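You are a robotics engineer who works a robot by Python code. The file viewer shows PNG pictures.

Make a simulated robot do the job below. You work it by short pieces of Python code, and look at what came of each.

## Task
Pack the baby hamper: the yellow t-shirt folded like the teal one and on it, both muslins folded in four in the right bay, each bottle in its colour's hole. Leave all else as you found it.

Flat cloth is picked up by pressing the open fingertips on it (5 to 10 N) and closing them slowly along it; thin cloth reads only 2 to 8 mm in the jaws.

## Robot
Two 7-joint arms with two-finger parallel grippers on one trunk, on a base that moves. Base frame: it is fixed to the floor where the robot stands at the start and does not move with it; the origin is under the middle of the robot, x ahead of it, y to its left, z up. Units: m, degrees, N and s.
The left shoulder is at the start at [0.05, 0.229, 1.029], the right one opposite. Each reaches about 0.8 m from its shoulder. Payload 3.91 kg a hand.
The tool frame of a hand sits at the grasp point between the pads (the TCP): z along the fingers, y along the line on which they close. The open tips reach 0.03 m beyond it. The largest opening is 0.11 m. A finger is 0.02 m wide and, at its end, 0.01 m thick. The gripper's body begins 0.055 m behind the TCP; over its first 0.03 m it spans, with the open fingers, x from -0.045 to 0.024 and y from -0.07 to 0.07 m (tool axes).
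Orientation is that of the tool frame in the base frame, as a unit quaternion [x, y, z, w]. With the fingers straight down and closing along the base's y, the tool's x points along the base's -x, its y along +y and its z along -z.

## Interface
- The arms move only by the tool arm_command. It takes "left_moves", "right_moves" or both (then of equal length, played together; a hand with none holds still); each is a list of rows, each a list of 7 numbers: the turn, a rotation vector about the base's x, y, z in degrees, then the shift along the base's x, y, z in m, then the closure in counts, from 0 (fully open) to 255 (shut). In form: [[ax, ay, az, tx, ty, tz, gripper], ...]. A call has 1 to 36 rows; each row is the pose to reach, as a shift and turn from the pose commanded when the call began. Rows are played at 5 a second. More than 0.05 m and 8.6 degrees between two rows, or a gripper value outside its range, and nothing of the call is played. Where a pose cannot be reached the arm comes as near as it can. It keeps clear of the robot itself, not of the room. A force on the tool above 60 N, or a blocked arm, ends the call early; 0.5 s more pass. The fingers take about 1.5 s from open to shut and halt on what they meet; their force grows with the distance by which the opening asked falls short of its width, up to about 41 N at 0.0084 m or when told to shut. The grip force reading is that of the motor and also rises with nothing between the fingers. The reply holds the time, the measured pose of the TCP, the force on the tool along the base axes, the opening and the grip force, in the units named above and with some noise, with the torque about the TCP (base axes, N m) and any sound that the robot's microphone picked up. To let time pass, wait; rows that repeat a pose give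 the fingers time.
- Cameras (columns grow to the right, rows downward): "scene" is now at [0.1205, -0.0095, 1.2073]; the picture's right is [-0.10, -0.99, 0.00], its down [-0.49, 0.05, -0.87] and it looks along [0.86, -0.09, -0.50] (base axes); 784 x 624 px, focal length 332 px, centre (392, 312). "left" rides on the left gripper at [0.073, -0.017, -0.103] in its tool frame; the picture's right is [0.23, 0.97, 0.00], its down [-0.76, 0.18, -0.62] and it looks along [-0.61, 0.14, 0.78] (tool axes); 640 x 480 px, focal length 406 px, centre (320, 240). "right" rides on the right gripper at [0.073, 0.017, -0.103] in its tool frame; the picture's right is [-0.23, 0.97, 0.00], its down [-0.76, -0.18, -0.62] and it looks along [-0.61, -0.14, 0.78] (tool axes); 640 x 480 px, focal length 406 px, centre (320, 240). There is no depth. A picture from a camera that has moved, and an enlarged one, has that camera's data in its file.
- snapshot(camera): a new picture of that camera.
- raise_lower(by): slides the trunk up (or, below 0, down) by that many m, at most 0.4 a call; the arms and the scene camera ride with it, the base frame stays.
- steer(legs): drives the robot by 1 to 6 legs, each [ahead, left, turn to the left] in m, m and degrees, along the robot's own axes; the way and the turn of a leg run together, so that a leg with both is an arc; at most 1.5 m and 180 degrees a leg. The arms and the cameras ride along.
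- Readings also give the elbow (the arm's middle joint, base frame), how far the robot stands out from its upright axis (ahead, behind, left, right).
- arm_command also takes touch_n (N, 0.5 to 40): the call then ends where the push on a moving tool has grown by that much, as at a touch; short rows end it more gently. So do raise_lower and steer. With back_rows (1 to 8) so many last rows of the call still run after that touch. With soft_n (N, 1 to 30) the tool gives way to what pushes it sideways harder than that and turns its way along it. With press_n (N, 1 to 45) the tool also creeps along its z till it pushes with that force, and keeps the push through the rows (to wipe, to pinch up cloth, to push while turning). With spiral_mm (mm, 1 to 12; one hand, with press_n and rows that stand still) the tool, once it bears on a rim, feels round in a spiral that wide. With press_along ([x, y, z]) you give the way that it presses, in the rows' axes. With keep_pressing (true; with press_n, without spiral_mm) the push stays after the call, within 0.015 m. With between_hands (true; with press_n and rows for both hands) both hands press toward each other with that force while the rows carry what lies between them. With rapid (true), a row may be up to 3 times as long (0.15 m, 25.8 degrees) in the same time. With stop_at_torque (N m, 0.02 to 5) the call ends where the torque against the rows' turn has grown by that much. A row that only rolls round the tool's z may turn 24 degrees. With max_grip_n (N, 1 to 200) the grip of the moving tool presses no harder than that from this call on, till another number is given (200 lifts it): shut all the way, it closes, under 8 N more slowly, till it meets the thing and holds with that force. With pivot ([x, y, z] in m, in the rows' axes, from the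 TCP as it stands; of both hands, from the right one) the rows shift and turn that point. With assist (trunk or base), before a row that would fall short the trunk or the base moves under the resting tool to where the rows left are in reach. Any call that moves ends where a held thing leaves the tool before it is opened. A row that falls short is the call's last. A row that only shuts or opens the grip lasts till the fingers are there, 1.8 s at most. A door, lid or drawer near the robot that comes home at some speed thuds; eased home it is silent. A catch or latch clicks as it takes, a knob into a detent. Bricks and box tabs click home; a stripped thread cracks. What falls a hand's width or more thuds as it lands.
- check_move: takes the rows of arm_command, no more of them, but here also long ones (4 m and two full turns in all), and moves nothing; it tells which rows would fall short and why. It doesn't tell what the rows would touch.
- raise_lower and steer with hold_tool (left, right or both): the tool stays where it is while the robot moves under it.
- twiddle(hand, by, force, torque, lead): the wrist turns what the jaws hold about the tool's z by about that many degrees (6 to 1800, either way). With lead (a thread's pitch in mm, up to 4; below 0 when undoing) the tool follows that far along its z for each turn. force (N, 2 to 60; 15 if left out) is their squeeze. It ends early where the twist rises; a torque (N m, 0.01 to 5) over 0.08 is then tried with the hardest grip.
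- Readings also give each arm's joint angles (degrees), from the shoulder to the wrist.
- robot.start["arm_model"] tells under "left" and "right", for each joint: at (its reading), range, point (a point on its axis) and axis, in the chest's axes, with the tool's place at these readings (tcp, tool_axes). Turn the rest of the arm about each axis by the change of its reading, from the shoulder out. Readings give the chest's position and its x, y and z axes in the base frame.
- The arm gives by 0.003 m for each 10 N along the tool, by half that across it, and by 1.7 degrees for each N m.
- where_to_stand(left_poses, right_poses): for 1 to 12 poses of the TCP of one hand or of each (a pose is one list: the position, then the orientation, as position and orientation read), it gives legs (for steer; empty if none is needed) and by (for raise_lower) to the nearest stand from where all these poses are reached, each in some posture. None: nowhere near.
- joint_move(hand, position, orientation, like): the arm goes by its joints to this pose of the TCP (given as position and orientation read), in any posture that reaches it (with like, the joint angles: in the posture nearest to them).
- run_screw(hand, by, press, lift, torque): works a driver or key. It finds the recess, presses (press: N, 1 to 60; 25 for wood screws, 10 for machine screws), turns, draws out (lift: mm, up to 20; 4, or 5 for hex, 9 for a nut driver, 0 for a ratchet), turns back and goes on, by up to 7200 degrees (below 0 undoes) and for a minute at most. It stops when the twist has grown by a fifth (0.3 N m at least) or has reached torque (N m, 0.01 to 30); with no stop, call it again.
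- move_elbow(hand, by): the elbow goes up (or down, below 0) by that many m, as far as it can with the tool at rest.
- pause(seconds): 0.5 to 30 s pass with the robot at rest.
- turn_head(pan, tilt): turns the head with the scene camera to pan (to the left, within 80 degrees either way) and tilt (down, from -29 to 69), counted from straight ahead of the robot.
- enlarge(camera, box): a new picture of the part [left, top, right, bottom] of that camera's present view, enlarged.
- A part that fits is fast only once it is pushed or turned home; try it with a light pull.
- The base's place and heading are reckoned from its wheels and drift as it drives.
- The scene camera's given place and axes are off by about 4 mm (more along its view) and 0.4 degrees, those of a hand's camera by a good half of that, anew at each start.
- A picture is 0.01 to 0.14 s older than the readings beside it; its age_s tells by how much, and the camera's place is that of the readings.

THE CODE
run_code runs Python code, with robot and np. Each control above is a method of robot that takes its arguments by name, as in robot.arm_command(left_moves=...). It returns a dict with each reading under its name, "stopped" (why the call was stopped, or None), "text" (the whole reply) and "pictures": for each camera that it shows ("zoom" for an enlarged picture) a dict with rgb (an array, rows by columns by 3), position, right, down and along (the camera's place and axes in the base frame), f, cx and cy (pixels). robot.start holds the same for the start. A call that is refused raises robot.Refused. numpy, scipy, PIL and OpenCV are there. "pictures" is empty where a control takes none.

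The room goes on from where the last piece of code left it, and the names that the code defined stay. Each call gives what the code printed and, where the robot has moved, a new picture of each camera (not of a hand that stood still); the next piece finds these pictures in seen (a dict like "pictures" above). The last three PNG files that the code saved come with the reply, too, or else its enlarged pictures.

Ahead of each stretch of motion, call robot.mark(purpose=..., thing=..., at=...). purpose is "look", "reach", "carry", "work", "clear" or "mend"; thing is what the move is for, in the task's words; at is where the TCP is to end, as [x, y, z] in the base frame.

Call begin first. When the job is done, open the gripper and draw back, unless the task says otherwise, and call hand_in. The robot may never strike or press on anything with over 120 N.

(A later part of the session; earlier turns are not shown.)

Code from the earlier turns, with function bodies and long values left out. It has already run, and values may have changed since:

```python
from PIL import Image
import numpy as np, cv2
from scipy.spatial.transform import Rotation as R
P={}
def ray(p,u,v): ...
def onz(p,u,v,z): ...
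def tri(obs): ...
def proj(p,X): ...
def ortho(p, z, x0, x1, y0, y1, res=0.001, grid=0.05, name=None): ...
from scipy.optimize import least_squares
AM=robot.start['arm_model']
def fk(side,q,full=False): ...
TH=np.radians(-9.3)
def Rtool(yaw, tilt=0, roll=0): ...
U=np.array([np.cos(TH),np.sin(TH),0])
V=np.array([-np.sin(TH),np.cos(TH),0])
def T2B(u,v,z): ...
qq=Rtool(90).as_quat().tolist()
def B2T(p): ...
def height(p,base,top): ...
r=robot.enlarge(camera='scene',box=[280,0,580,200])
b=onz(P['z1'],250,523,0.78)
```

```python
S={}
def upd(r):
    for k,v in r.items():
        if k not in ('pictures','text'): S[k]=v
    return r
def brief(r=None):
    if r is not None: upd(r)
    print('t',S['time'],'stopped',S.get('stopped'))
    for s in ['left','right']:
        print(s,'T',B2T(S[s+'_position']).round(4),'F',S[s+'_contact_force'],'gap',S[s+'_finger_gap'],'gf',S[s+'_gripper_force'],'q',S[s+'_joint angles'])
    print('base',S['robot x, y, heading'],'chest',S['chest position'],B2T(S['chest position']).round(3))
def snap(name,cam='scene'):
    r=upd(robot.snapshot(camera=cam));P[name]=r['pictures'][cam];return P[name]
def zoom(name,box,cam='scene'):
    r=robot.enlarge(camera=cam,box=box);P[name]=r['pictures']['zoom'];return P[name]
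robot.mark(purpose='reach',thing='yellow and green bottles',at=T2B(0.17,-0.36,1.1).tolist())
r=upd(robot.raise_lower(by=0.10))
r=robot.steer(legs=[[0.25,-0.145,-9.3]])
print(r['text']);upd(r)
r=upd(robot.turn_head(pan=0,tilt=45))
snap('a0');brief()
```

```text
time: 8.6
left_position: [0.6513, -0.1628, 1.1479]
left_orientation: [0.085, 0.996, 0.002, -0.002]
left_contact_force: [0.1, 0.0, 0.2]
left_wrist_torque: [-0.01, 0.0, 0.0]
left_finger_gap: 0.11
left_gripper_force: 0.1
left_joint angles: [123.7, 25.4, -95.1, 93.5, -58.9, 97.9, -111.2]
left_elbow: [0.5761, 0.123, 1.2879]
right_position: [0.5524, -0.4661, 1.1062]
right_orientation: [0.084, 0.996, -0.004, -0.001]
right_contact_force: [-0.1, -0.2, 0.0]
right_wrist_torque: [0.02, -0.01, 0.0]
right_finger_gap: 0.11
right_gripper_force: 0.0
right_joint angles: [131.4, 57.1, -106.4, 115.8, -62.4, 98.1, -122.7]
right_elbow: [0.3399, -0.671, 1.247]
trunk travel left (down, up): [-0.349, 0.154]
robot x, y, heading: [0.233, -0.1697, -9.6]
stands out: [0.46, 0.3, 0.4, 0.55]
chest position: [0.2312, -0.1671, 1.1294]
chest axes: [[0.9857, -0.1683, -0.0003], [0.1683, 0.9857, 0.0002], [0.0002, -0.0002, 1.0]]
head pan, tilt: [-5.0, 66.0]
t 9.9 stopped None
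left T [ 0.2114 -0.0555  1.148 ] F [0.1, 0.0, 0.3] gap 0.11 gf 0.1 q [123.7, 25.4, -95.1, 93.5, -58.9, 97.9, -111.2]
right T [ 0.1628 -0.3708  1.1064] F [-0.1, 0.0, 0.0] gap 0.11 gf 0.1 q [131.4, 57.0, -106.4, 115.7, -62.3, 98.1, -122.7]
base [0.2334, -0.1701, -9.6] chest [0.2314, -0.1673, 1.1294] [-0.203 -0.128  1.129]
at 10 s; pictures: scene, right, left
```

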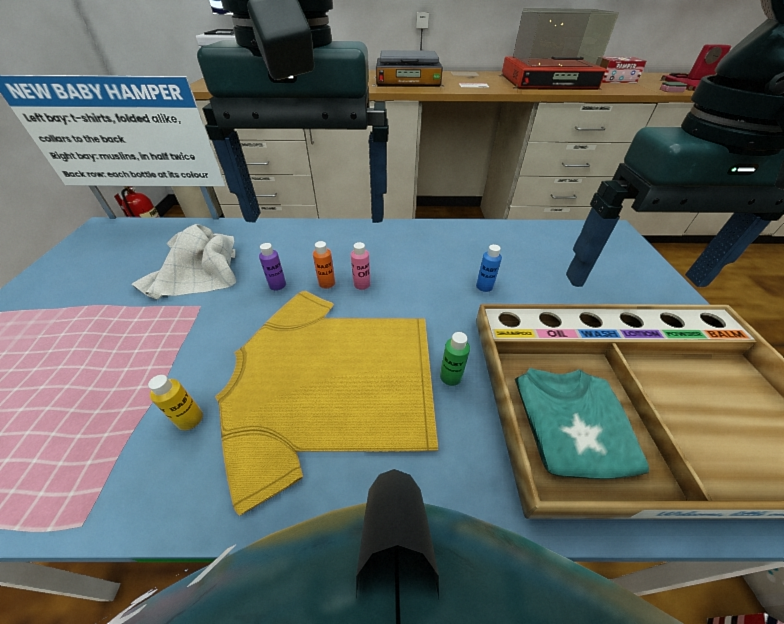

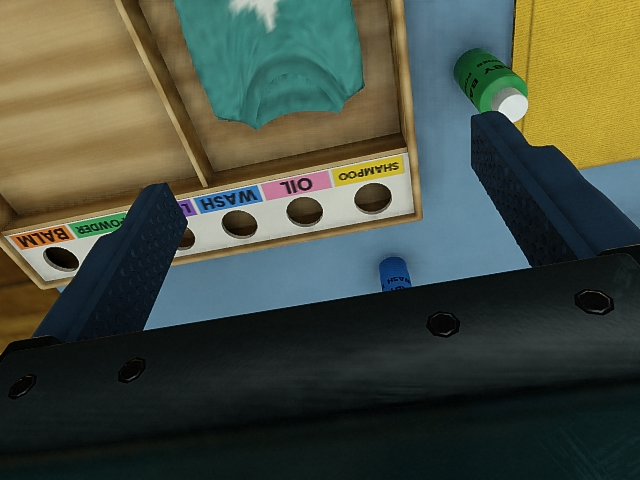

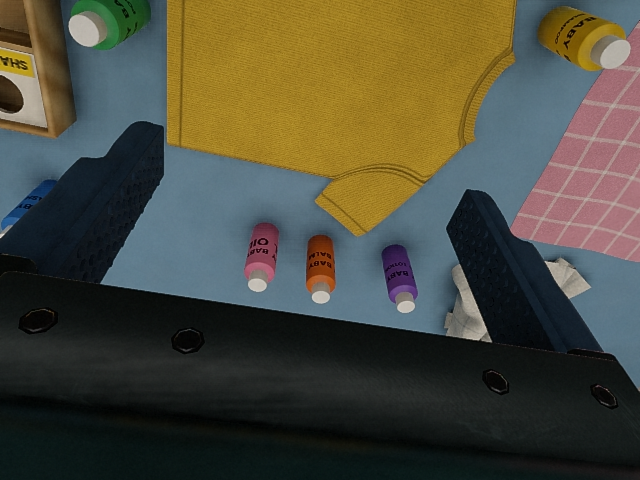

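```python
P['a0l']=seen['left'];P['a0r']=seen['right']
def orthoT(p,z,u0,u1,v0,v1,res=0.001,grid=0.05,name=None):
    us=np.arange(u1,u0,-res);vs=np.arange(v1,v0,-res)
    A,B=np.meshgrid(us,vs,indexing='ij')
    W=T2B(0,0,z)+A[...,None]*U+B[...,None]*V
    uv=proj(p,W).astype(np.float32)
    dep=(W-np.array(p['position']))@np.array(p['along'])
    uv[dep<=0]=-10
    im=cv2.remap(np.ascontiguousarray(p['rgb']),uv[...,0],uv[...,1],cv2.INTER_CUBIC)
    if grid:
        ov=im.copy()
        gu=np.arange(np.ceil(u0/grid)*grid,u1,grid);gv=np.arange(np.ceil(v0/grid)*grid,v1,grid)
        for x in gu:
            i=int(round((u1-x)/res));cv2.line(ov,(0,i),(im.shape[1],i),(0,0,0),1)
        for y in gv:
            j=int(round((v1-y)/res));cv2.line(ov,(j,0),(j,im.shape[0]),(0,0,0),1)
        im=cv2.addWeighted(im,0.75,ov,0.25,0)
        for x in gu:
            i=int(round((u1-x)/res));cv2.putText(im,f'{x:.2f}',(2,i-2),0,0.4,(255,0,0),1,cv2.LINE_AA)
        for y in gv:
            j=int(round((v1-y)/res));cv2.putText(im,f'{y:.2f}',(j-14,12),0,0.4,(255,0,0),1,cv2.LINE_AA)
    if name: Image.fromarray(im).save(name)
    return im
def T3(*obs):
    x,e=tri([(P[k],u,v) for k,u,v in obs]);return B2T(x).round(4),e
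print('green cap',T3(('a0',459.5,336),('a0r',514,107),('a0l',86,31)))
print('yellow cap',T3(('a0',158.5,381.5),('a0l',616,54)))
print('pink cap',T3(('a0',359,245),('a0l',257,285.5)))
print('orange cap',T3(('a0',320,243.5),('a0l',321,297)))
print('purple cap',T3(('a0',265.5,245.5),('a0l',406,306.5)))
print('h1',T3(('a0',509.5,319),('a0r',372.5,199)))
print('h2',T3(('a0',550.5,319),('a0r',304.5,212)))
print('h3',T3(('a0',591,319.5),('a0r',239,224.5)))
print('h6',T3(('a0',713,320),('a0r',61,259)))
print('hem far',T3(('a0',426,319),('a0l',167.5,144)))
print('sleeve',T3(('a0',304,290.5),('a0l',361,236.5)))
print('pink corner',T3(('a0',200.5,306.5),('a0l',511,235)))
print('green base',B2T(onz(P['a0'],451.5,376,0.78)),B2T(onz(P['a0r'],472,68,0.78)))
zoom('a0z1',[470,280,784,530]);zoom('a0z2',[190,270,480,520]);
zoom('a0z3',[150,0,430,260],'right');
```

```text
green cap (array([ 0.2438, -0.2351,  0.8948]), [0.0007, 0.0044, 0.0044])
yellow cap (array([0.1719, 0.1972, 0.8823]), [0.0023, 0.0023])
pink cap (array([ 0.5036, -0.0657,  0.8898]), [0.0038, 0.0038])
orange cap (array([0.5064, 0.0163, 0.891 ]), [0.0037, 0.0037])
purple cap (array([0.5093, 0.1334, 0.8831]), [0.0039, 0.0039])
h1 (array([ 0.3464, -0.3563,  0.8236]), [0.0011, 0.0011])
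h2 (array([ 0.3465, -0.4354,  0.823 ]), [0.0011, 0.0011])
h3 (array([ 0.3505, -0.518 ,  0.8167]), [0.0014, 0.0014])
h6 (array([ 0.3574, -0.7706,  0.8066]), [0.0033, 0.0033])
hem far (array([ 0.3963, -0.2059,  0.7758]), [0.0031, 0.0031])
sleeve (array([0.4865, 0.0706, 0.7762]), [0.001, 0.001])
pink corner (array([0.4393, 0.2915, 0.771 ]), [0.0015, 0.0015])
green base [ 0.2483 -0.2372  0.78  ] [ 0.2421 -0.2355  0.78  ]
at 10 s; pictures: 051_zoom.png, 052_zoom.png, 053_zoom.png
```

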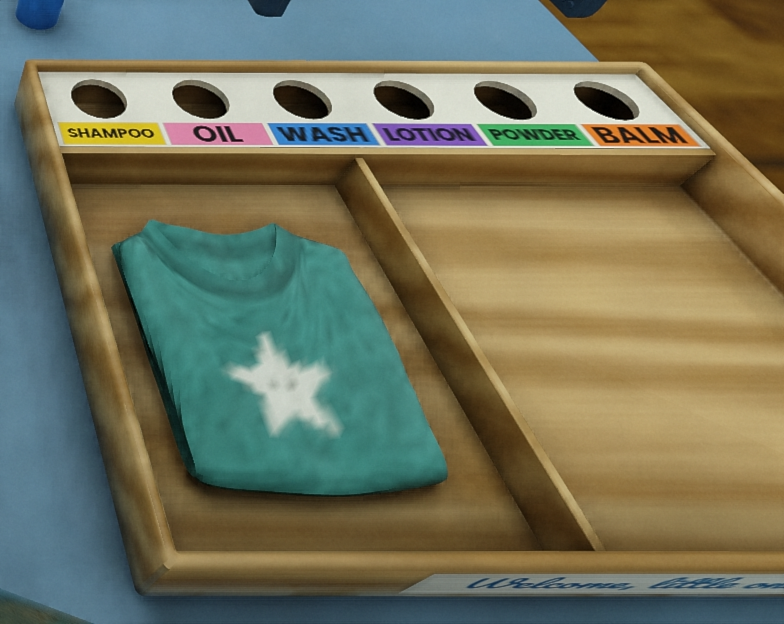

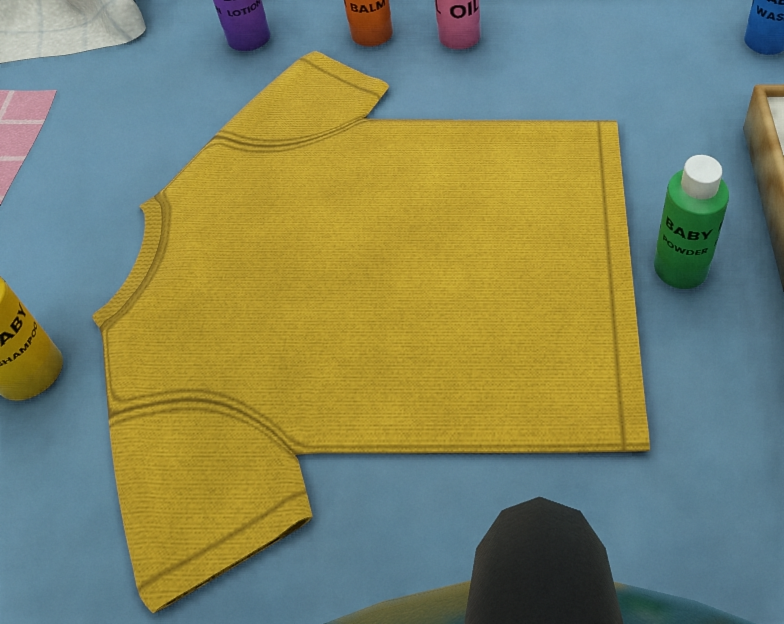

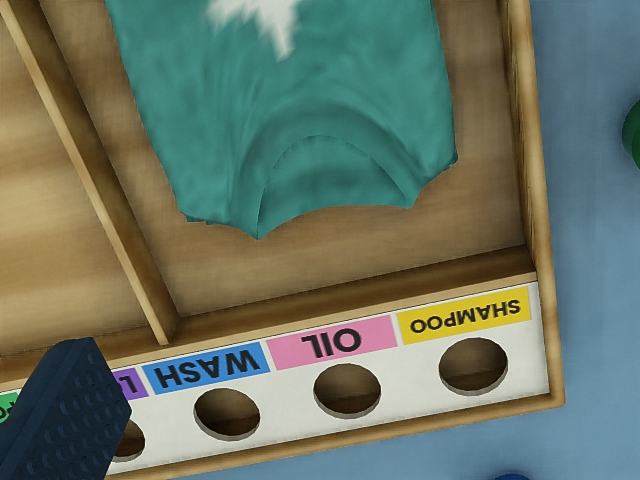

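```python
from scipy.interpolate import PchipInterpolator
from scipy.spatial.transform import Slerp
R0=R.from_quat([0,1,0,0])
def ori(head=0,tilt=0,spin=0):
    return R.from_euler('z',np.degrees(TH)+head,degrees=True)*R.from_euler('y',-tilt,degrees=True)*R.from_euler('z',spin,degrees=True)*R0
G={'left':0,'right':0}
def cl(gap): return float(np.clip(255*(1-gap/0.11),0,255))
def cur(s): return np.array(S[s+'_position']),R.from_quat(S[s+'_orientation'])
def curT(s): return B2T(S[s+'_position'])
def plan(wps,step=0.04,ang=8.0,n=None,ease=True):
    # wps: {side:[(posT or None, Rot or None, closure or None),...]}
    K={}
    for s,w in wps.items():
        p,r=cur(s);ps=[p];rs=[r];gs=[G[s]]
        for (a,b,c) in w:
            ps.append(ps[-1] if a is None else T2B(*a));rs.append(rs[-1] if b is None else b);gs.append(gs[-1] if c is None else c)
        K[s]=(np.array(ps),R.concatenate(rs),np.array(gs,float))
    m=len(next(iter(K.values()))[0])
    seg=np.zeros(m-1)
    for ps,rs,gs in K.values():
        seg=np.maximum(seg,np.maximum(np.linalg.norm(np.diff(ps,axis=0),axis=1)/step,np.degrees((rs[1:]*rs[:-1].inv()).magnitude())/ang))
        seg=np.maximum(seg,np.abs(np.diff(gs))/34)
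    seg=np.maximum(seg,0.3);t=np.r_[0,np.cumsum(seg)]
    N=n or max(1,int(np.ceil(t[-1]+(1.5 if ease else 0))))
    while True:
        w=np.ones(N)
        if ease and N>=4: w[0]=0.55;w[-1]=0.35;w[-2]=0.75
        tt=np.minimum(np.cumsum(w)/w.sum()*t[-1],t[-1])
        out={};ok=True
        for s,(ps,rs,gs) in K.items():
            pp=PchipInterpolator(t,ps)(tt);rr=Slerp(t,rs)(tt);gg=np.interp(tt,t,gs)
            d=np.linalg.norm(np.diff(np.vstack([ps[0],pp]),axis=0),axis=1).max()
            al=R.concatenate([rs[0],rr]);a=np.degrees((al[1:]*al[:-1].inv()).magnitude()).max()
            if d>0.048 or a>8.4: ok=False
            out[s]=(pp,rr,gg)
        if ok: return out
        N+=1
def rows(s,pp,rr,gg):
    p0,r0=cur(s);o=[];prev=np.zeros(3)
    for i in range(len(pp)):
        rv=(rr[i]*r0.inv()).as_rotvec(degrees=True);a=np.linalg.norm(rv)
        if a>90:
            alt=rv*(a-360)/a
            if np.linalg.norm(alt-prev)<np.linalg.norm(rv-prev): rv=alt
        prev=rv
        o.append([float(x) for x in np.r_[rv,pp[i]-p0,np.clip(gg[i],0,255)]])
    return o
def chk(left=None,right=None,**k):
    pl=plan({s:w for s,w in (('left',left),('right',right)) if w},**k)
    N=len(next(iter(pl.values()))[0]);idx=np.unique(np.round(np.linspace(0,N-1,min(N,36))).astype(int))
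    t=robot.check_move(**{s+'_moves':rows(s,pp[idx],rr[idx],gg[idx]) for s,(pp,rr,gg) in pl.items()})['text']
    print('rows',N,t);return t
def go(left=None,right=None,step=0.04,ang=8.0,n=None,ease=True,**kw):
    pl=plan({s:w for s,w in (('left',left),('right',right)) if w},step,ang,n,ease)
    N=len(next(iter(pl.values()))[0]);nc=int(np.ceil(N/36));r=None
    for idx in np.array_split(np.arange(N),nc):
        r=upd(robot.arm_command(**{s+'_moves':rows(s,pp[idx],rr[idx],gg[idx]) for s,(pp,rr,gg) in pl.items()},**kw))
        for s,(pp,rr,gg) in pl.items(): G[s]=float(gg[idx][-1])
        extra=[l for l in r['text'].split('\n') if not l.startswith(('time','left_','right_','trunk','robot x','stands','chest','head'))]
        if extra: print(extra)
        if r['stopped']: break
    return r
g7=cl(0.07)
Lw=[((0.20,0.07,1.08),ori(0,12,90),g7/2),((0.175,0.195,0.965),ori(0,30,180),g7)]
Rw=[((0.21,-0.31,1.05),ori(0,12,-90),g7/2),((0.245,-0.236,0.965),ori(0,30,180),g7)]
chk(Lw,Rw)
chk(Lw+[((0.175,0.195,0.86),None,None),((0.175,0.195,0.97),None,None),((0.346,-0.356,0.96),ori(-35,30,180),None),((0.346,-0.356,0.865),None,None)],
    Rw+[((0.245,-0.236,0.86),None,None),((0.245,-0.236,0.97),None,None),((0.35,-0.68,0.96),ori(-10,30,180),None),((0.35,-0.68,0.865),None,None)])
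```

```text
rows 25 every row is in reach
rows 58 left hand would fall short: row 36 (row 36: joint 2 at its end (1 is at the shoulder); short by 0.004 m and 0.0 degrees; the last pose is in reach with the trunk moved by -0.05 m; with assist the robot looks for a place from which the rows are in reach)
at 10 s; pictures: scene
```

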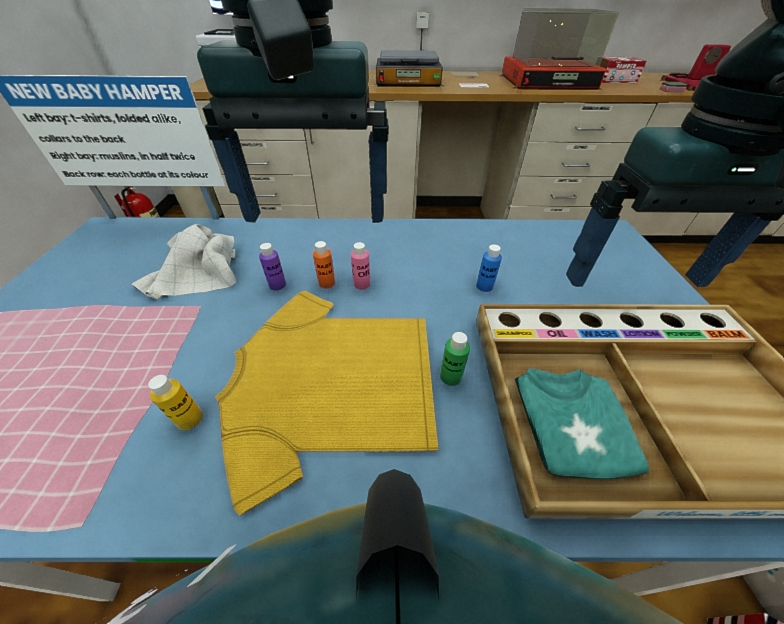

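```python
Lw=[((0.20,0.07,1.08),ori(0,16,90),g7/2),((0.175,0.195,0.965),ori(0,40,180),g7)]
Rw=[((0.21,-0.31,1.05),ori(0,12,-90),g7/2),((0.245,-0.236,0.965),ori(0,30,180),g7)]
t=chk(Lw+[((0.175,0.195,0.86),None,None),((0.175,0.195,0.97),None,None),((0.352,-0.362,0.96),ori(-42,40,180),None),((0.352,-0.362,0.855),None,None)],
    Rw+[((0.245,-0.236,0.86),None,None),((0.245,-0.236,0.97),None,None),((0.35,-0.68,0.96),ori(-10,30,180),None),((0.35,-0.68,0.855),None,None)])
if t.startswith('every'):
    robot.mark(purpose='reach',thing='yellow and green bottles',at=T2B(0.245,-0.236,0.86).tolist())
    r=go(Lw,Rw);brief()
```

```text
rows 59 every row is in reach
["left joints allow a turn about the tool's z of: [0.0, 0.0]", "right joints allow a turn about the tool's z of: [80.0, -280.0]"]
t 15.4 stopped None
left T [0.1771 0.1959 0.9646] F [-0.3, -0.2, 1.6] gap 0.0715 gf 0.0 q [120.8, 95.7, -124.3, 143.7, -126.6, 65.3, 56.2]
right T [ 0.2452 -0.2363  0.9648] F [0.7, -0.6, 0.0] gap 0.0715 gf 0.0 q [120.5, 30.3, -122.7, 122.8, -108.5, 62.6, 96.4]
base [0.2334, -0.1701, -9.6] chest [0.2316, -0.1674, 1.1284] [-0.202 -0.128  1.128]
at 15 s; pictures: scene, right, left
```

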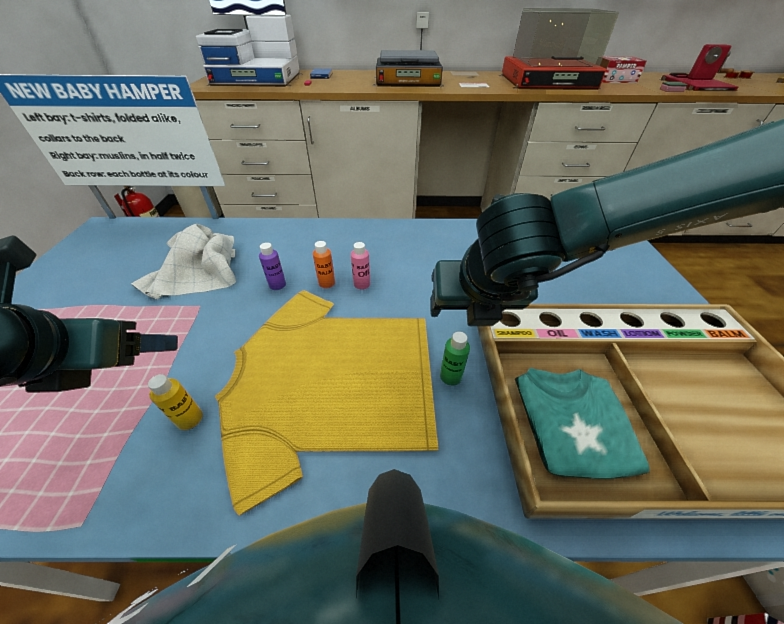

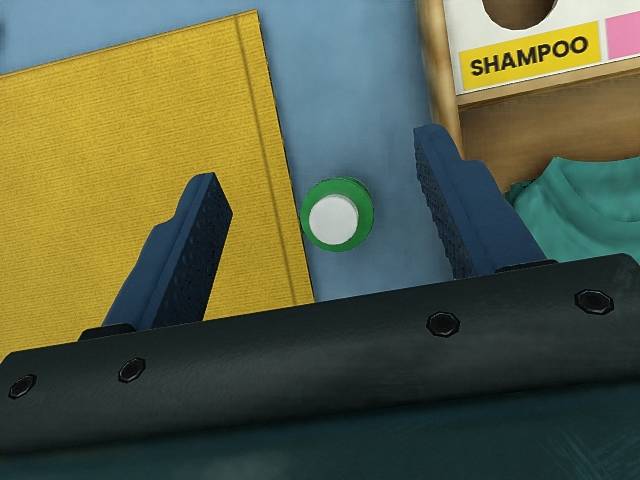

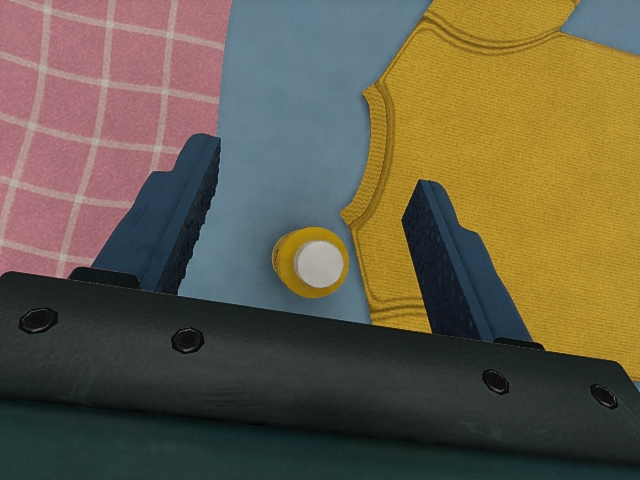

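```python
P['b0l']=seen['left'];P['b0r']=seen['right'];P['b0']=seen['scene']
print('green',T3(('b0r',333,220.5),('a0r',514,107)),T3(('b0r',333,220.5),('a0l',86,31)),T3(('b0r',333,220.5),('a0',459.5,336)))
print('yellow',T3(('b0l',320,264.5),('a0l',616,54)),T3(('b0l',320,264.5),('a0',158.5,381.5)))
print('hem far',T3(('b0r',257,10),('a0l',167.5,144)),T3(('b0r',257,10),('a0',426,319)))
print('collar near',T3(('b0l',340,216),('a0l',515,61)),T3(('b0l',340,216),('a0',216,398)))
print('collar far',T3(('b0l',361,92),('a0l',474,140)),T3(('b0l',361,92),('a0',235,349)))
for z in [0.875,0.885]:
    print(z,B2T(onz(P['b0r'],333,220.5,z)),B2T(onz(P['b0l'],320,264.5,z)))
for z in [0.855,0.865]:
    print(z,B2T(onz(P['b0r'],337,214.5,z)),B2T(onz(P['b0l'],313,262,z)),72/406*(P['b0r']['position'][2]-z),71/406*(P['b0l']['position'][2]-z))
print(B2T(P['b0r']['position']),B2T(P['b0l']['position']))
zoom('t1',[270,160,410,265],'right');zoom('t2',[245,210,385,315],'left');
```

```text
green (array([ 0.239 , -0.2341,  0.894 ]), [0.0009, 0.0009]) (array([ 0.2422, -0.2331,  0.9072]), [0.0028, 0.0028]) (array([ 0.2394, -0.2335,  0.8999]), [0.0005, 0.0005])
yellow (array([0.1668, 0.1825, 0.8994]), [0.0039, 0.0039]) (array([0.1617, 0.1841, 0.9008]), [0.0016, 0.0016])
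hem far (array([ 0.3795, -0.2007,  0.8056]), [0.002, 0.002]) (array([ 0.3833, -0.1998,  0.7888]), [0.0018, 0.0018])
collar near (array([0.2038, 0.1575, 0.7948]), [0.0059, 0.0059]) (array([0.1969, 0.1591, 0.7973]), [0.0009, 0.0009])
collar far (array([0.2998, 0.1573, 0.7882]), [0.0044, 0.0044]) (array([0.2911, 0.1588, 0.803 ]), [0.0023, 0.0023])
0.875 [ 0.2368 -0.2314  0.875 ] [0.1623 0.1792 0.875 ]
0.885 [ 0.2378 -0.2324  0.885 ] [0.1625 0.1807 0.885 ]
0.855 [ 0.2379 -0.2323  0.855 ] [0.1625 0.1804 0.855 ] 0.04169261083743844 0.041131034482758635
0.865 [ 0.2387 -0.2332  0.865 ] [0.1627 0.1818 0.865 ] 0.03991921182266012 0.03938226600985223
[ 0.2576 -0.2537  1.0901] [0.1681 0.2128 1.0902]
at 15 s; pictures: 060_zoom.png, 061_zoom.png
```

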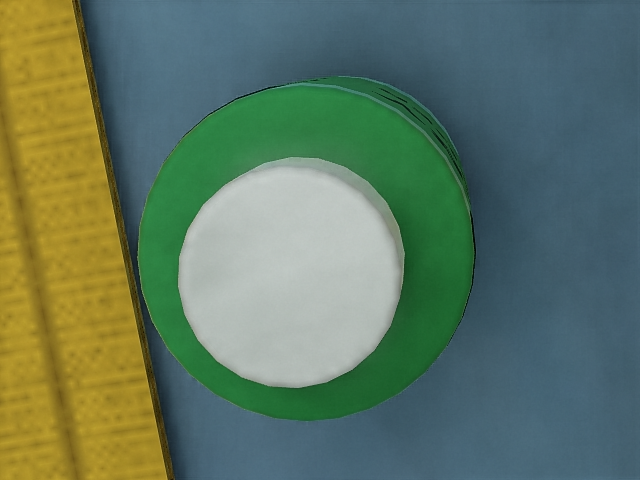

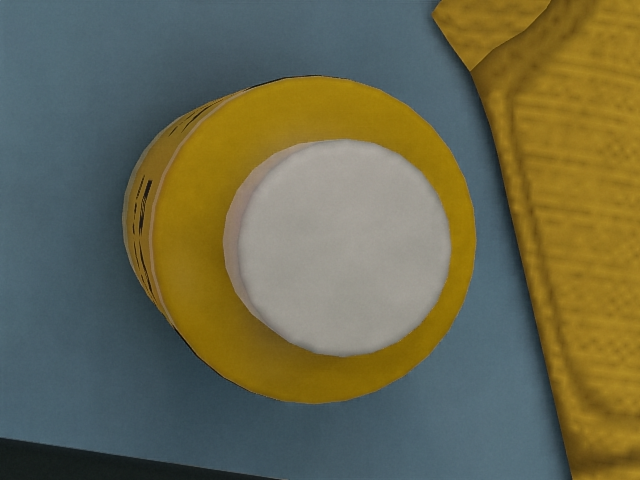

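```python
r=go([((0.1545,0.1835,0.93),None,None),((0.1535,0.1835,0.873),None,None)],[((0.2335,-0.2338,0.93),None,None),((0.2325,-0.2338,0.873),None,None)],step=0.025);brief()
```

```text
['left hand out of reach, approached as far as the arm can: row 1 (row 1: joint 4 at its end (1 is at the shoulder); short by 0.015 m and 0.0 degrees)', "left joints allow a turn about the tool's z of: [230.0, -110.0]", "right joints allow a turn about the tool's z of: [80.0, -280.0]"]
t 16.1 stopped None
left T [0.177  0.196  0.9646] F [-0.2, -0.1, 1.6] gap 0.0715 gf 0.0 q [120.8, 95.7, -124.3, 143.7, -126.5, 65.4, 56.2]
right T [ 0.2406 -0.2355  0.9563] F [0.5, -0.5, -0.2] gap 0.0715 gf 0.2 q [119.5, 30.1, -123.1, 123.6, -110.4, 62.7, 98.2]
base [0.2334, -0.1701, -9.6] chest [0.2316, -0.1674, 1.1284] [-0.202 -0.128  1.128]
at 16 s; pictures: scene, right
```

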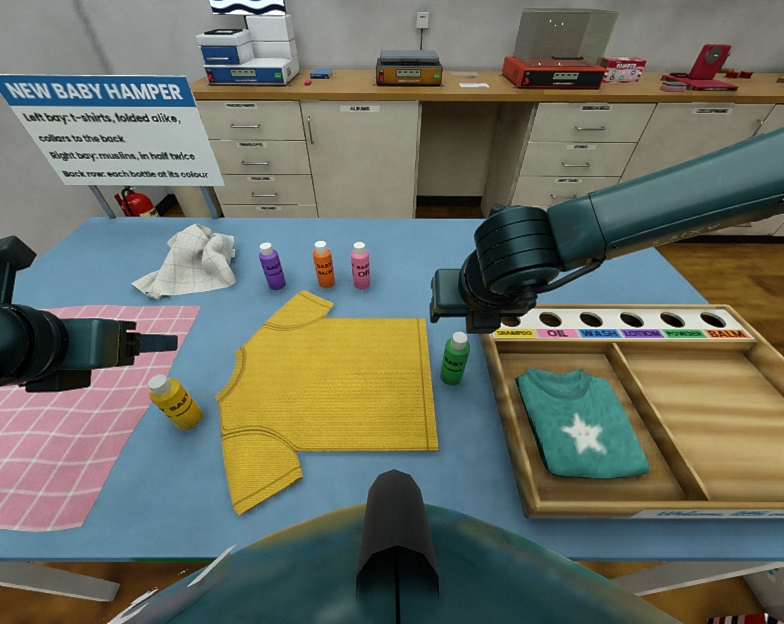

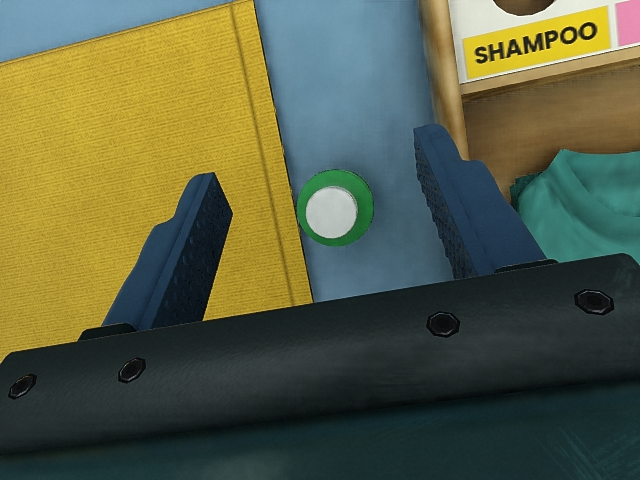

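```python
_go=go
def go(left=None,right=None,check=True,**kw):
    if check:
        pl=plan({s:w for s,w in (('left',left),('right',right)) if w},kw.get('step',0.04),kw.get('ang',8.0),kw.get('n'),kw.get('ease',True))
        N=len(next(iter(pl.values()))[0]);idx=np.unique(np.round(np.linspace(0,N-1,min(N,36))).astype(int))
        t=robot.check_move(**{s+'_moves':rows(s,pp[idx],rr[idx],gg[idx]) for s,(pp,rr,gg) in pl.items()})['text']
        if not t.startswith('every'): raise RuntimeError(f'N={N} '+t)
    return _go(left,right,**kw)
def hd(a): return np.array([np.cos(np.radians(a)),np.sin(np.radians(a)),0])
yb=np.array([0.1635,0.1835,0.873])-0.010*hd(-30)
r=go([((yb[0],yb[1],0.94),ori(-30,40,180),None),(tuple(yb),None,None)],[((0.2335,-0.2338,0.93),None,None),((0.2325,-0.2338,0.873),None,None)],step=0.025);brief()
```

```text
["left joints allow a turn about the tool's z of: [190.0, -160.0]", "right joints allow a turn about the tool's z of: [120.0, -290.0]"]
t 18.2 stopped None
left T [0.1537 0.1881 0.8729] F [-0.2, 0.0, 1.5] gap 0.0715 gf 0.1 q [100.7, 101.2, -126.1, 134.8, -118.8, 34.2, 13.1]
right T [ 0.2325 -0.2335  0.8728] F [0.8, -0.4, -0.1] gap 0.0715 gf 0.0 q [107.0, 27.2, -127.3, 122.3, -126.6, 62.1, 107.9]
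base [0.2334, -0.1701, -9.6] chest [0.2316, -0.1674, 1.1287] [-0.202 -0.128  1.129]
at 18 s; pictures: scene, right, left
```

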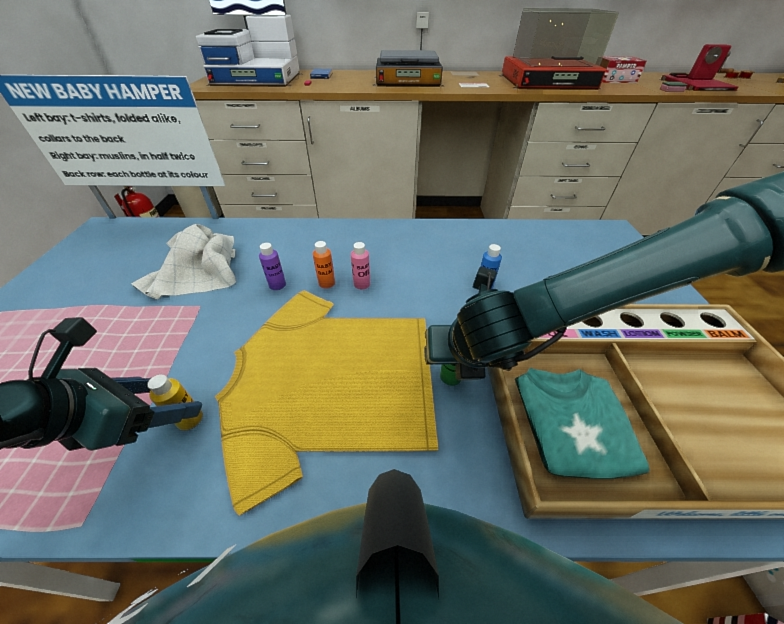

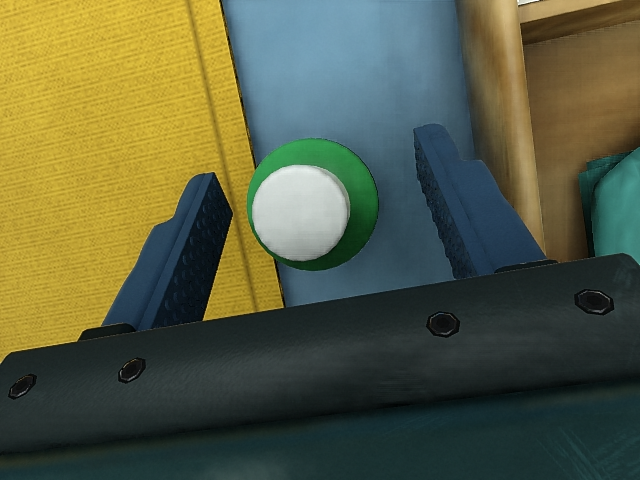

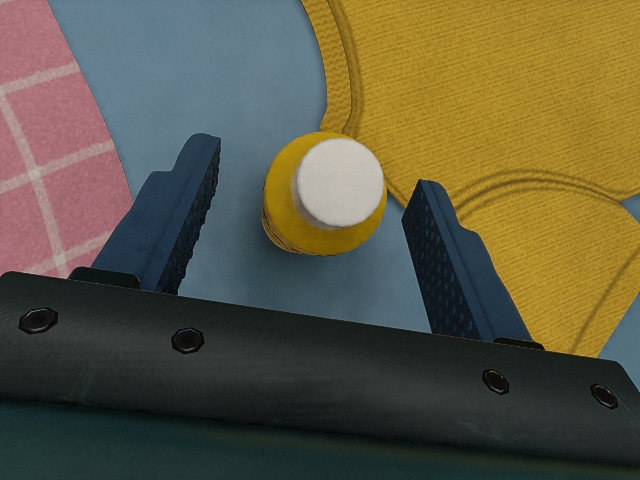

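```python
P['b1l']=seen['left'];P['b1r']=seen['right'];P['b1']=seen['scene']
def edgefit(p,c,rad,w=6,angs=(0,360),sign=0,ch=None):
    # subpixel edge points round a rough circle
    from scipy.ndimage import map_coordinates,gaussian_filter
    im=gaussian_filter(p['rgb'].astype(float),(0.7,0.7,0));out=[]
    if np.isscalar(rad): rad=(rad,rad)
    for a in np.radians(np.arange(angs[0],angs[1],5)):
        r0=np.array([rad[0]*np.cos(a),rad[1]*np.sin(a)]);d=r0/np.linalg.norm(r0)
        ts=np.arange(-w,w+0.01,0.25);xy=np.array(c)+r0+ts[:,None]*d
        pr=np.stack([map_coordinates(im[...,k],[xy[:,1],xy[:,0]],order=1) for k in range(3)],1)
        g=np.gradient(pr,axis=0)
        g=np.linalg.norm(g,axis=1) if ch is None else sign*g[:,ch]
        out.append(xy[np.argmax(g)]+0.5)
    return np.array(out)
def circ(p,pts,z):
    W=np.array([B2T(onz(p,u,v,z))[:2] for u,v in pts])
    f=least_squares(lambda x:np.linalg.norm(W-x[:2],axis=1)-x[2],[*W.mean(0),0.015],loss='cauchy',f_scale=0.0003)
    return f.x
e0=edgefit(P['b0r'],(333,220),24,4,(20,200),-1,0);e1=edgefit(P['b1r'],(300,213),48,5,(20,200),-1,0)
for z in [0.895,0.9,0.905]: print(z,circ(P['b0r'],e0,z),circ(P['b1r'],e1,z))
e0=edgefit(P['b0l'],(319,264),24,4,(-90,90),-1,2);e1=edgefit(P['b1l'],(340,182),44,5,(-150,20),-1,2)
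for z in [0.895,0.9,0.905]: print(z,circ(P['b0l'],e0,z),circ(P['b1l'],e1,z))
def match(a,b):
    s=cv2.SIFT_create(contrastThreshold=0.01);ga,gb=[cv2.cvtColor(P[k]['rgb'],cv2.COLOR_RGB2GRAY) for k in (a,b)]
    ka,da=s.detectAndCompute(ga,None);kb,db=s.detectAndCompute(gb,None)
    ms=[m for m,n in cv2.BFMatcher().knnMatch(da,db,k=2) if m.distance<0.75*n.distance]
    return [(np.array(ka[m.queryIdx].pt)+0.5,np.array(kb[m.trainIdx].pt)+0.5) for m in ms]
for a,b in [('b0r','b1r'),('b0l','b1l'),('b0l','b0')]:
    o=[]
    for x,y in match(a,b):
        X,e=tri([(P[a],*x),(P[b],*y)])
        if e[0]<0.004 and 0.75<X[2]<0.86:o.append(np.r_[B2T(X),e[0]])
    o=np.array(o);print(a,b,len(o),np.median(o,0) if len(o) else None, np.percentile(o[:,2],[25,75]) if len(o) else None)
```

```text
0.895 [ 0.2387 -0.2336  0.0118] [ 0.2384 -0.232   0.0125]
0.9 [ 0.2391 -0.2341  0.0115] [ 0.2388 -0.2329  0.0118]
0.905 [ 0.2396 -0.2346  0.0112] [ 0.2391 -0.2338  0.0112]
0.895 [0.1629 0.1821 0.0114] [0.1627 0.1823 0.0116]
0.9 [0.163  0.1829 0.0111] [0.1623 0.1835 0.011 ]
0.905 [0.1632 0.1836 0.0108] [0.1619 0.1847 0.0105]
b0r b1r 34 [ 0.3016 -0.1833  0.8086  0.0005] [0.808  0.8093]
b0l b1l 31 [0.2346 0.1391 0.795  0.0001] [0.7948 0.796 ]
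b0l b0 1 [0.1403 0.3439 0.8319 0.0017] [0.8319 0.8319]
at 18 s; pictures: none, as the robot has not moved
```

```python
yb=np.array([0.1625,0.183,0.880])-0.010*hd(-30)
go([(tuple(yb),None,cl(0.052))],[((0.232,-0.2336,0.880),None,cl(0.052))],n=2)
def grip(sides,val,**kw):
    r=upd(robot.arm_command(**{s+'_moves':[[0,0,0,0,0,0,float(val)]] for s in sides},**kw))
    for s in sides:G[s]=val
    return r
grip(['left','right'],255,max_grip_n=14);brief()
snap('b2l','left');snap('b2r','right');
```

```text
["left joints allow a turn about the tool's z of: [190.0, -160.0]", "right joints allow a turn about the tool's z of: [120.0, -290.0]"]
t 20.8 stopped None
left T [0.1549 0.1879 0.8803] F [-0.1, -0.2, 1.2] gap 0.0367 gf 12.1 q [101.0, 101.7, -124.5, 135.4, -117.0, 35.6, 12.1]
right T [ 0.232  -0.2335  0.8799] F [0.7, -0.3, -0.3] gap 0.0372 gf 11.3 q [107.9, 27.6, -126.8, 122.9, -125.4, 62.5, 107.3]
base [0.2334, -0.1701, -9.6] chest [0.2316, -0.1674, 1.1287] [-0.202 -0.128  1.129]
at 21 s; pictures: scene, right, left
```

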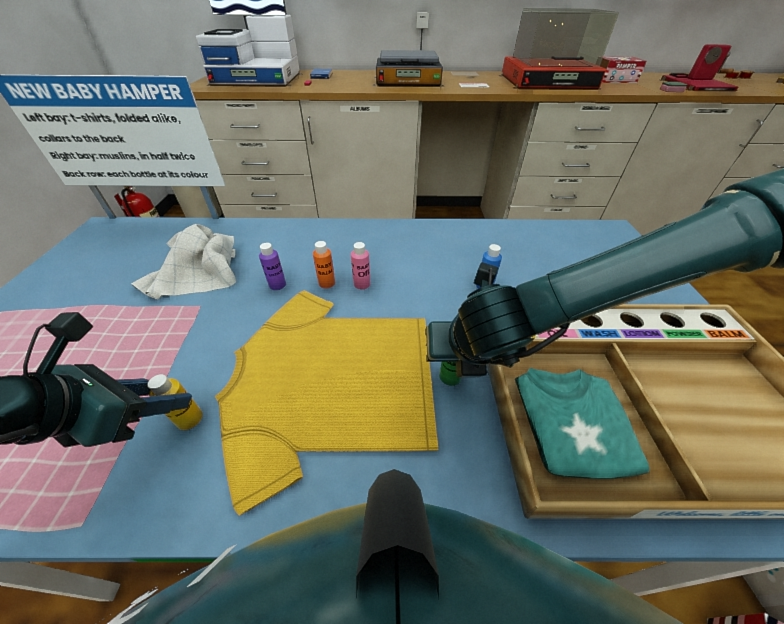

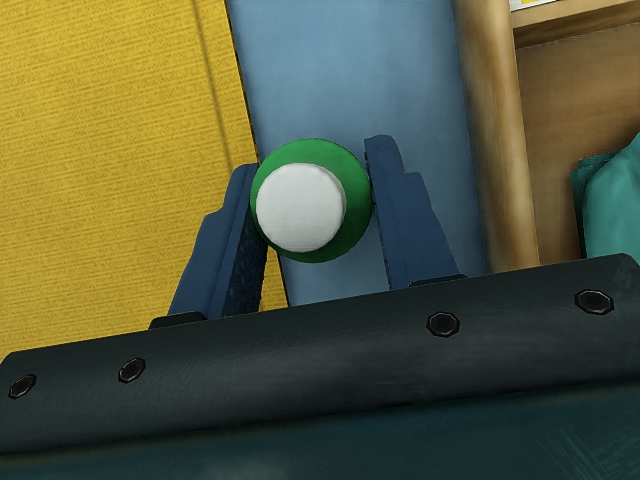

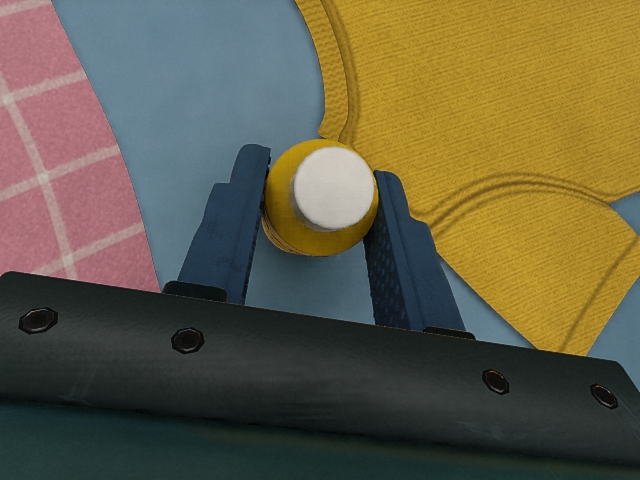

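```python
HZ=0.84
hp=[(99,99),(201,99),(302,99.5),(403.5,100),(505,100.5),(606,101)]
H=np.array([B2T(onz(P['a0z1'],u,v,HZ)) for u,v in hp]);print(H)
print(B2T(onz(P['a0r'],372.5,199,HZ)),B2T(onz(P['a0r'],61,259,HZ)))
robot.mark(purpose='carry',thing='yellow and green bottles',at=T2B(H[4][0],H[4][1],0.89).tolist())
a=H[0]-0.068*hd(-42);b=H[4]-0.066*hd(-10)
r=go([((0.165,0.18,0.945),None,None),((0.235,-0.05,0.975),ori(-38,40,180),None),((a[0],a[1],0.955),ori(-42,40,180),None)],
     [((0.232,-0.236,0.95),None,None),((0.25,-0.42,0.975),ori(-5,30,180),None),((b[0],b[1],0.955),ori(-10,30,180),None)]);brief()
```

```text
[[ 0.3304 -0.3477  0.84  ]
 [ 0.33   -0.4231  0.84  ]
 [ 0.329  -0.4975  0.84  ]
 [ 0.3281 -0.5723  0.84  ]
 [ 0.3272 -0.6469  0.84  ]
 [ 0.3263 -0.7211  0.84  ]]
[ 0.3344 -0.3566  0.84  ] [ 0.3336 -0.7387  0.84  ]
["left joints allow a turn about the tool's z of: [250.0, -150.0]", "right joints allow a turn about the tool's z of: [140.0, -200.0]"]
t 24.8 stopped None
left T [ 0.2797 -0.3023  0.9551] F [-0.4, -0.2, 0.3] gap 0.0367 gf 11.1 q [96.0, -1.2, -101.8, 87.5, -118.5, 53.6, 60.9]
right T [ 0.2614 -0.6359  0.9551] F [0.6, -0.3, -1.1] gap 0.0369 gf 11.8 q [119.1, 88.5, -121.6, 102.1, -103.1, 60.0, 27.2]
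base [0.2334, -0.17, -9.6] chest [0.2316, -0.1672, 1.1296] [-0.202 -0.128  1.13 ]
at 25 s; pictures: scene, right, left
```

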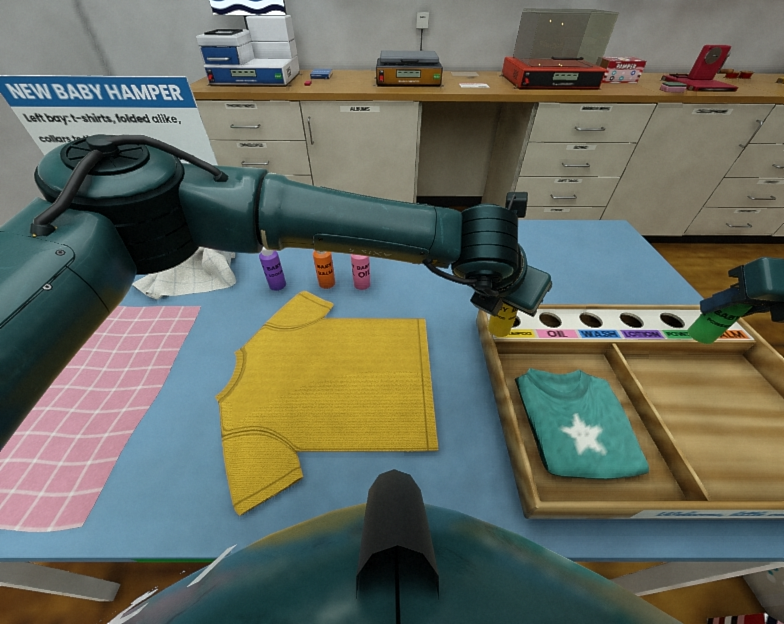

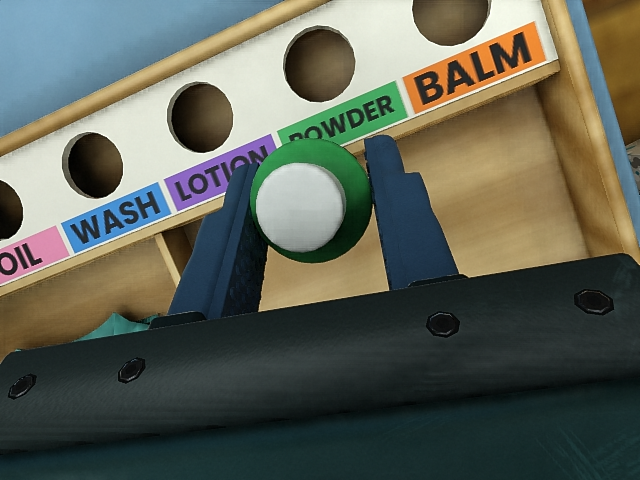

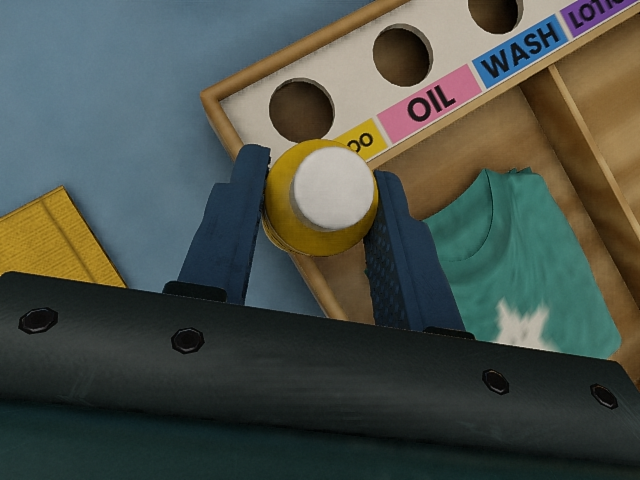

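```python
P['c0l']=seen['left'];P['c0r']=seen['right'];P['c0']=seen['scene']
def holefit(p,c,rad,z,angs=(0,360)):
    from scipy.ndimage import map_coordinates
    im=p['rgb'].astype(float).mean(2);out=[]
    for a in np.radians(np.arange(angs[0],angs[1],5)):
        d=np.array([np.cos(a),np.sin(a)]);ts=np.arange(rad+7,rad-7,-0.25);xy=np.array(c)+ts[:,None]*d
        pr=map_coordinates(im,[xy[:,1],xy[:,0]],order=1)
        w=np.percentile(pr,85);i0=np.argmax(pr>0.95*w)
        lo=pr[i0:].min();k=i0+np.argmax(pr[i0:]<w-max(0.18*w,0.3*(w-lo)))
        out.append(xy[k]+0.5)
    return circ(p,np.array(out),z)
for z in [0.835,0.84,0.845]:
    print(z,'R h3,h4,h5',holefit(P['c0r'],(92,165),32,z),holefit(P['c0r'],(199,116),34,z),holefit(P['c0r'],(319,64),37,z))
    print(z,'L h1,h2',holefit(P['c0l'],(301,109),32,z,(140,400)),holefit(P['c0l'],(403,55),31,z))
print(T3(('c0r',92.5,165),('a0z1',302,99.5)),T3(('c0r',319,64),('a0z1',505,100.5)),T3(('c0l',301,109),('a0z1',99,99)))
# held bottles
er=edgefit(P['c0r'],(300,207),44,5,(20,200),-1,0);el=edgefit(P['c0l'],(333,187),41,5,(-150,20),-1,2)
dz=0.075
print('capR',circ(P['c0r'],er,0.905+dz)-np.r_[curT('right')[:2],0],'capL',circ(P['c0l'],el,0.899+dz)-np.r_[curT('left')[:2],0])
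print('shR',circ(P['c0r'],edgefit(P['c0r'],(311,200),62,5,(-130,-30)),0.882+dz)-np.r_[curT('right')[:2],0],B2T(onz(P['c0r'],311,200.5,0.882+dz))-curT('right'),B2T(onz(P['c0l'],322,196,0.878+dz))-curT('left'))
```

```text
0.835 R h3,h4,h5 [ 0.3404 -0.4951  0.0209] [ 0.3399 -0.5734  0.0209] [ 0.3394 -0.6516  0.0209]
0.835 L h1,h2 [ 0.3407 -0.3484  0.0202] [ 0.3396 -0.4235  0.0201]
0.84 R h3,h4,h5 [ 0.339  -0.4984  0.0205] [ 0.3385 -0.5751  0.0204] [ 0.338  -0.6517  0.0205]
0.84 L h1,h2 [ 0.3395 -0.347   0.0198] [ 0.3384 -0.4206  0.0196]
0.845 R h3,h4,h5 [ 0.3376 -0.5017  0.02  ] [ 0.3371 -0.5768  0.02  ] [ 0.3366 -0.6518  0.02  ]
0.845 L h1,h2 [ 0.3383 -0.3457  0.0194] [ 0.3373 -0.4177  0.0192]
(array([ 0.3365, -0.4998,  0.8374]), [0.004, 0.004]) (array([ 0.3368, -0.6535,  0.8338]), [0.0035, 0.0035]) (array([ 0.3434, -0.3524,  0.8265]), [0.0019, 0.0019])
capR [ 0.0073 -0.0004  0.0111] capL [ 0.007  -0.0059  0.0108]
shR [ 0.0085 -0.0006  0.0181] [ 0.008  -0.0005  0.0019] [ 0.0073 -0.0059 -0.0021]
at 25 s; pictures: none, as the robot has not moved
```

```python
r=go([((0.3337,-0.3425,0.939),None,None)],[((0.3292,-0.6513,0.941),None,None)],step=0.025);brief()
snap('c1l','left');snap('c1r','right')
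def refit(p,Hc,z,angs=(0,360)):
    c=proj(p,T2B(Hc[0],Hc[1],z));rad=np.linalg.norm(proj(p,T2B(Hc[0]+0.0202,Hc[1],z))-c)
    return c,holefit(p,c,rad,z,angs)
print(refit(P['c1r'],(0.3371,-0.5768),0.845),refit(P['c1r'],(0.3363,-0.7268),0.845))
print(refit(P['c1l'],(0.3396,-0.4235),0.835))
```

```text
["left joints allow a turn about the tool's z of: [220.0, -150.0]", "right joints allow a turn about the tool's z of: [150.0, -190.0]"]
t 26.3 stopped None
left T [ 0.3335 -0.342   0.9391] F [-0.2, -0.3, 0.0] gap 0.0367 gf 11.5 q [91.4, -10.7, -101.2, 65.2, -112.4, 48.8, 46.7]
right T [ 0.3293 -0.6503  0.9412] F [0.8, -0.4, -1.1] gap 0.0369 gf 12.2 q [111.5, 74.6, -121.6, 84.5, -94.5, 51.6, 22.5]
base [0.2334, -0.1701, -9.6] chest [0.2316, -0.1673, 1.1295] [-0.202 -0.128  1.13 ]
(array([215.0605, 237.2967]), array([ 0.3379, -0.5769,  0.0199])) (array([473.502 , 136.2197]), array([ 0.337 , -0.7267,  0.02  ]))
(array([404.6253, 154.0681]), array([ 0.3404, -0.424 ,  0.0201]))
at 26 s; pictures: scene, right, left
```

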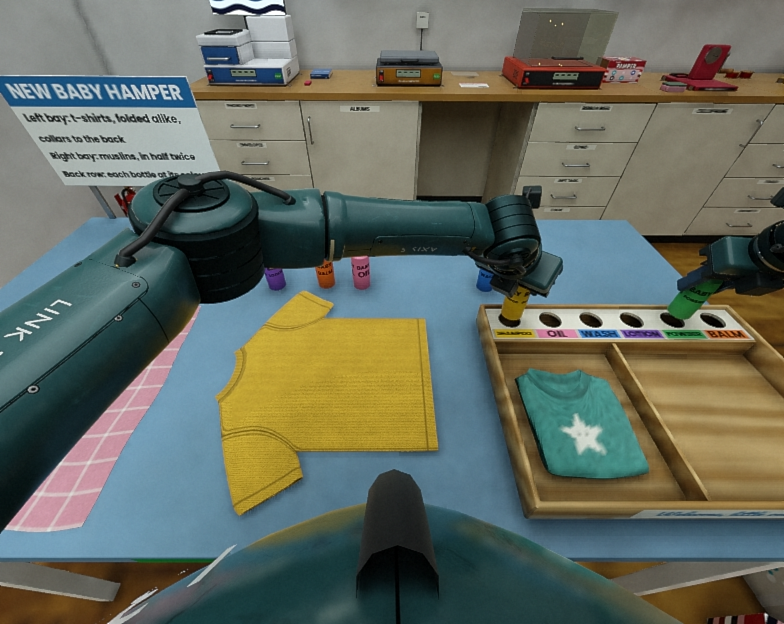

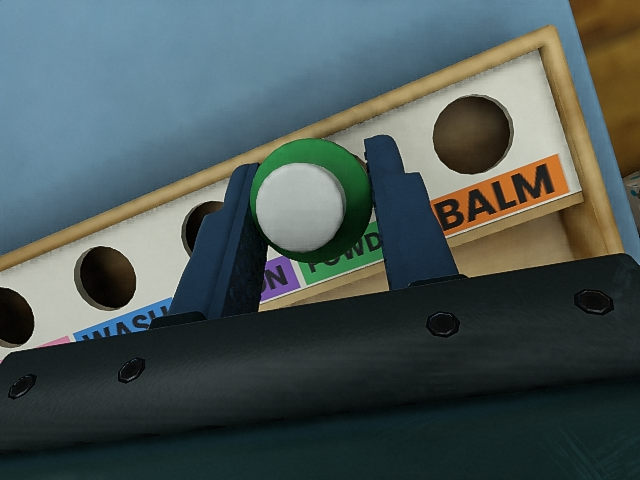

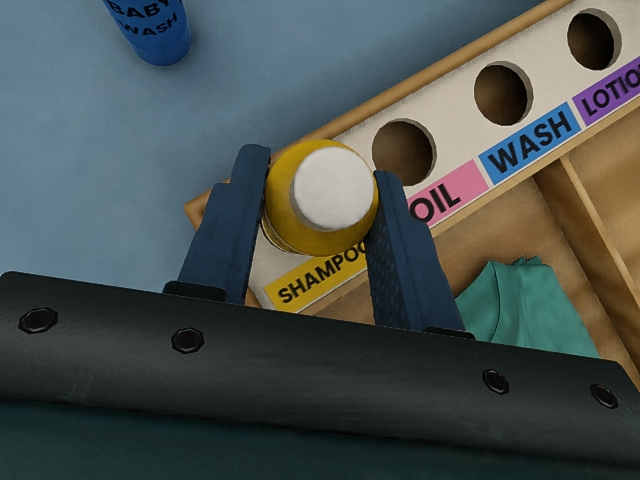

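```python
r=go([((0.3344,-0.343,0.932),None,None),((0.3344,-0.343,0.882),None,None)],[((0.3298,-0.6513,0.933),None,None),((0.3298,-0.6513,0.882),None,None)],step=0.005,ease=False,touch_n=4);brief()
```

```text
["left joints allow a turn about the tool's z of: [220.0, -150.0]", "right joints allow a turn about the tool's z of: [140.0, -190.0]", "stopped in row 12 (left hand): the force on the tool changed by as much as was asked; the commanded pose now lies on the row's line, as far along as the tool got"]
t 29.3 stopped stopped in row 12 (left hand): the force on the tool changed by as much as was asked; the commanded pose now lies on the row's line, as far along as the tool got
left T [ 0.3346 -0.3432  0.8871] F [-0.3, 0.1, 1.9] gap 0.0367 gf 11.8 q [85.8, -12.2, -104.4, 61.8, -116.8, 44.7, 48.0]
right T [ 0.3296 -0.6522  0.8871] F [0.6, -0.6, -1.1] gap 0.0369 gf 12.3 q [103.9, 73.0, -122.5, 82.4, -95.4, 43.3, 24.0]
base [0.2334, -0.1701, -9.6] chest [0.2315, -0.1673, 1.1294] [-0.203 -0.128  1.129]
at 29 s; pictures: scene, right, left
```

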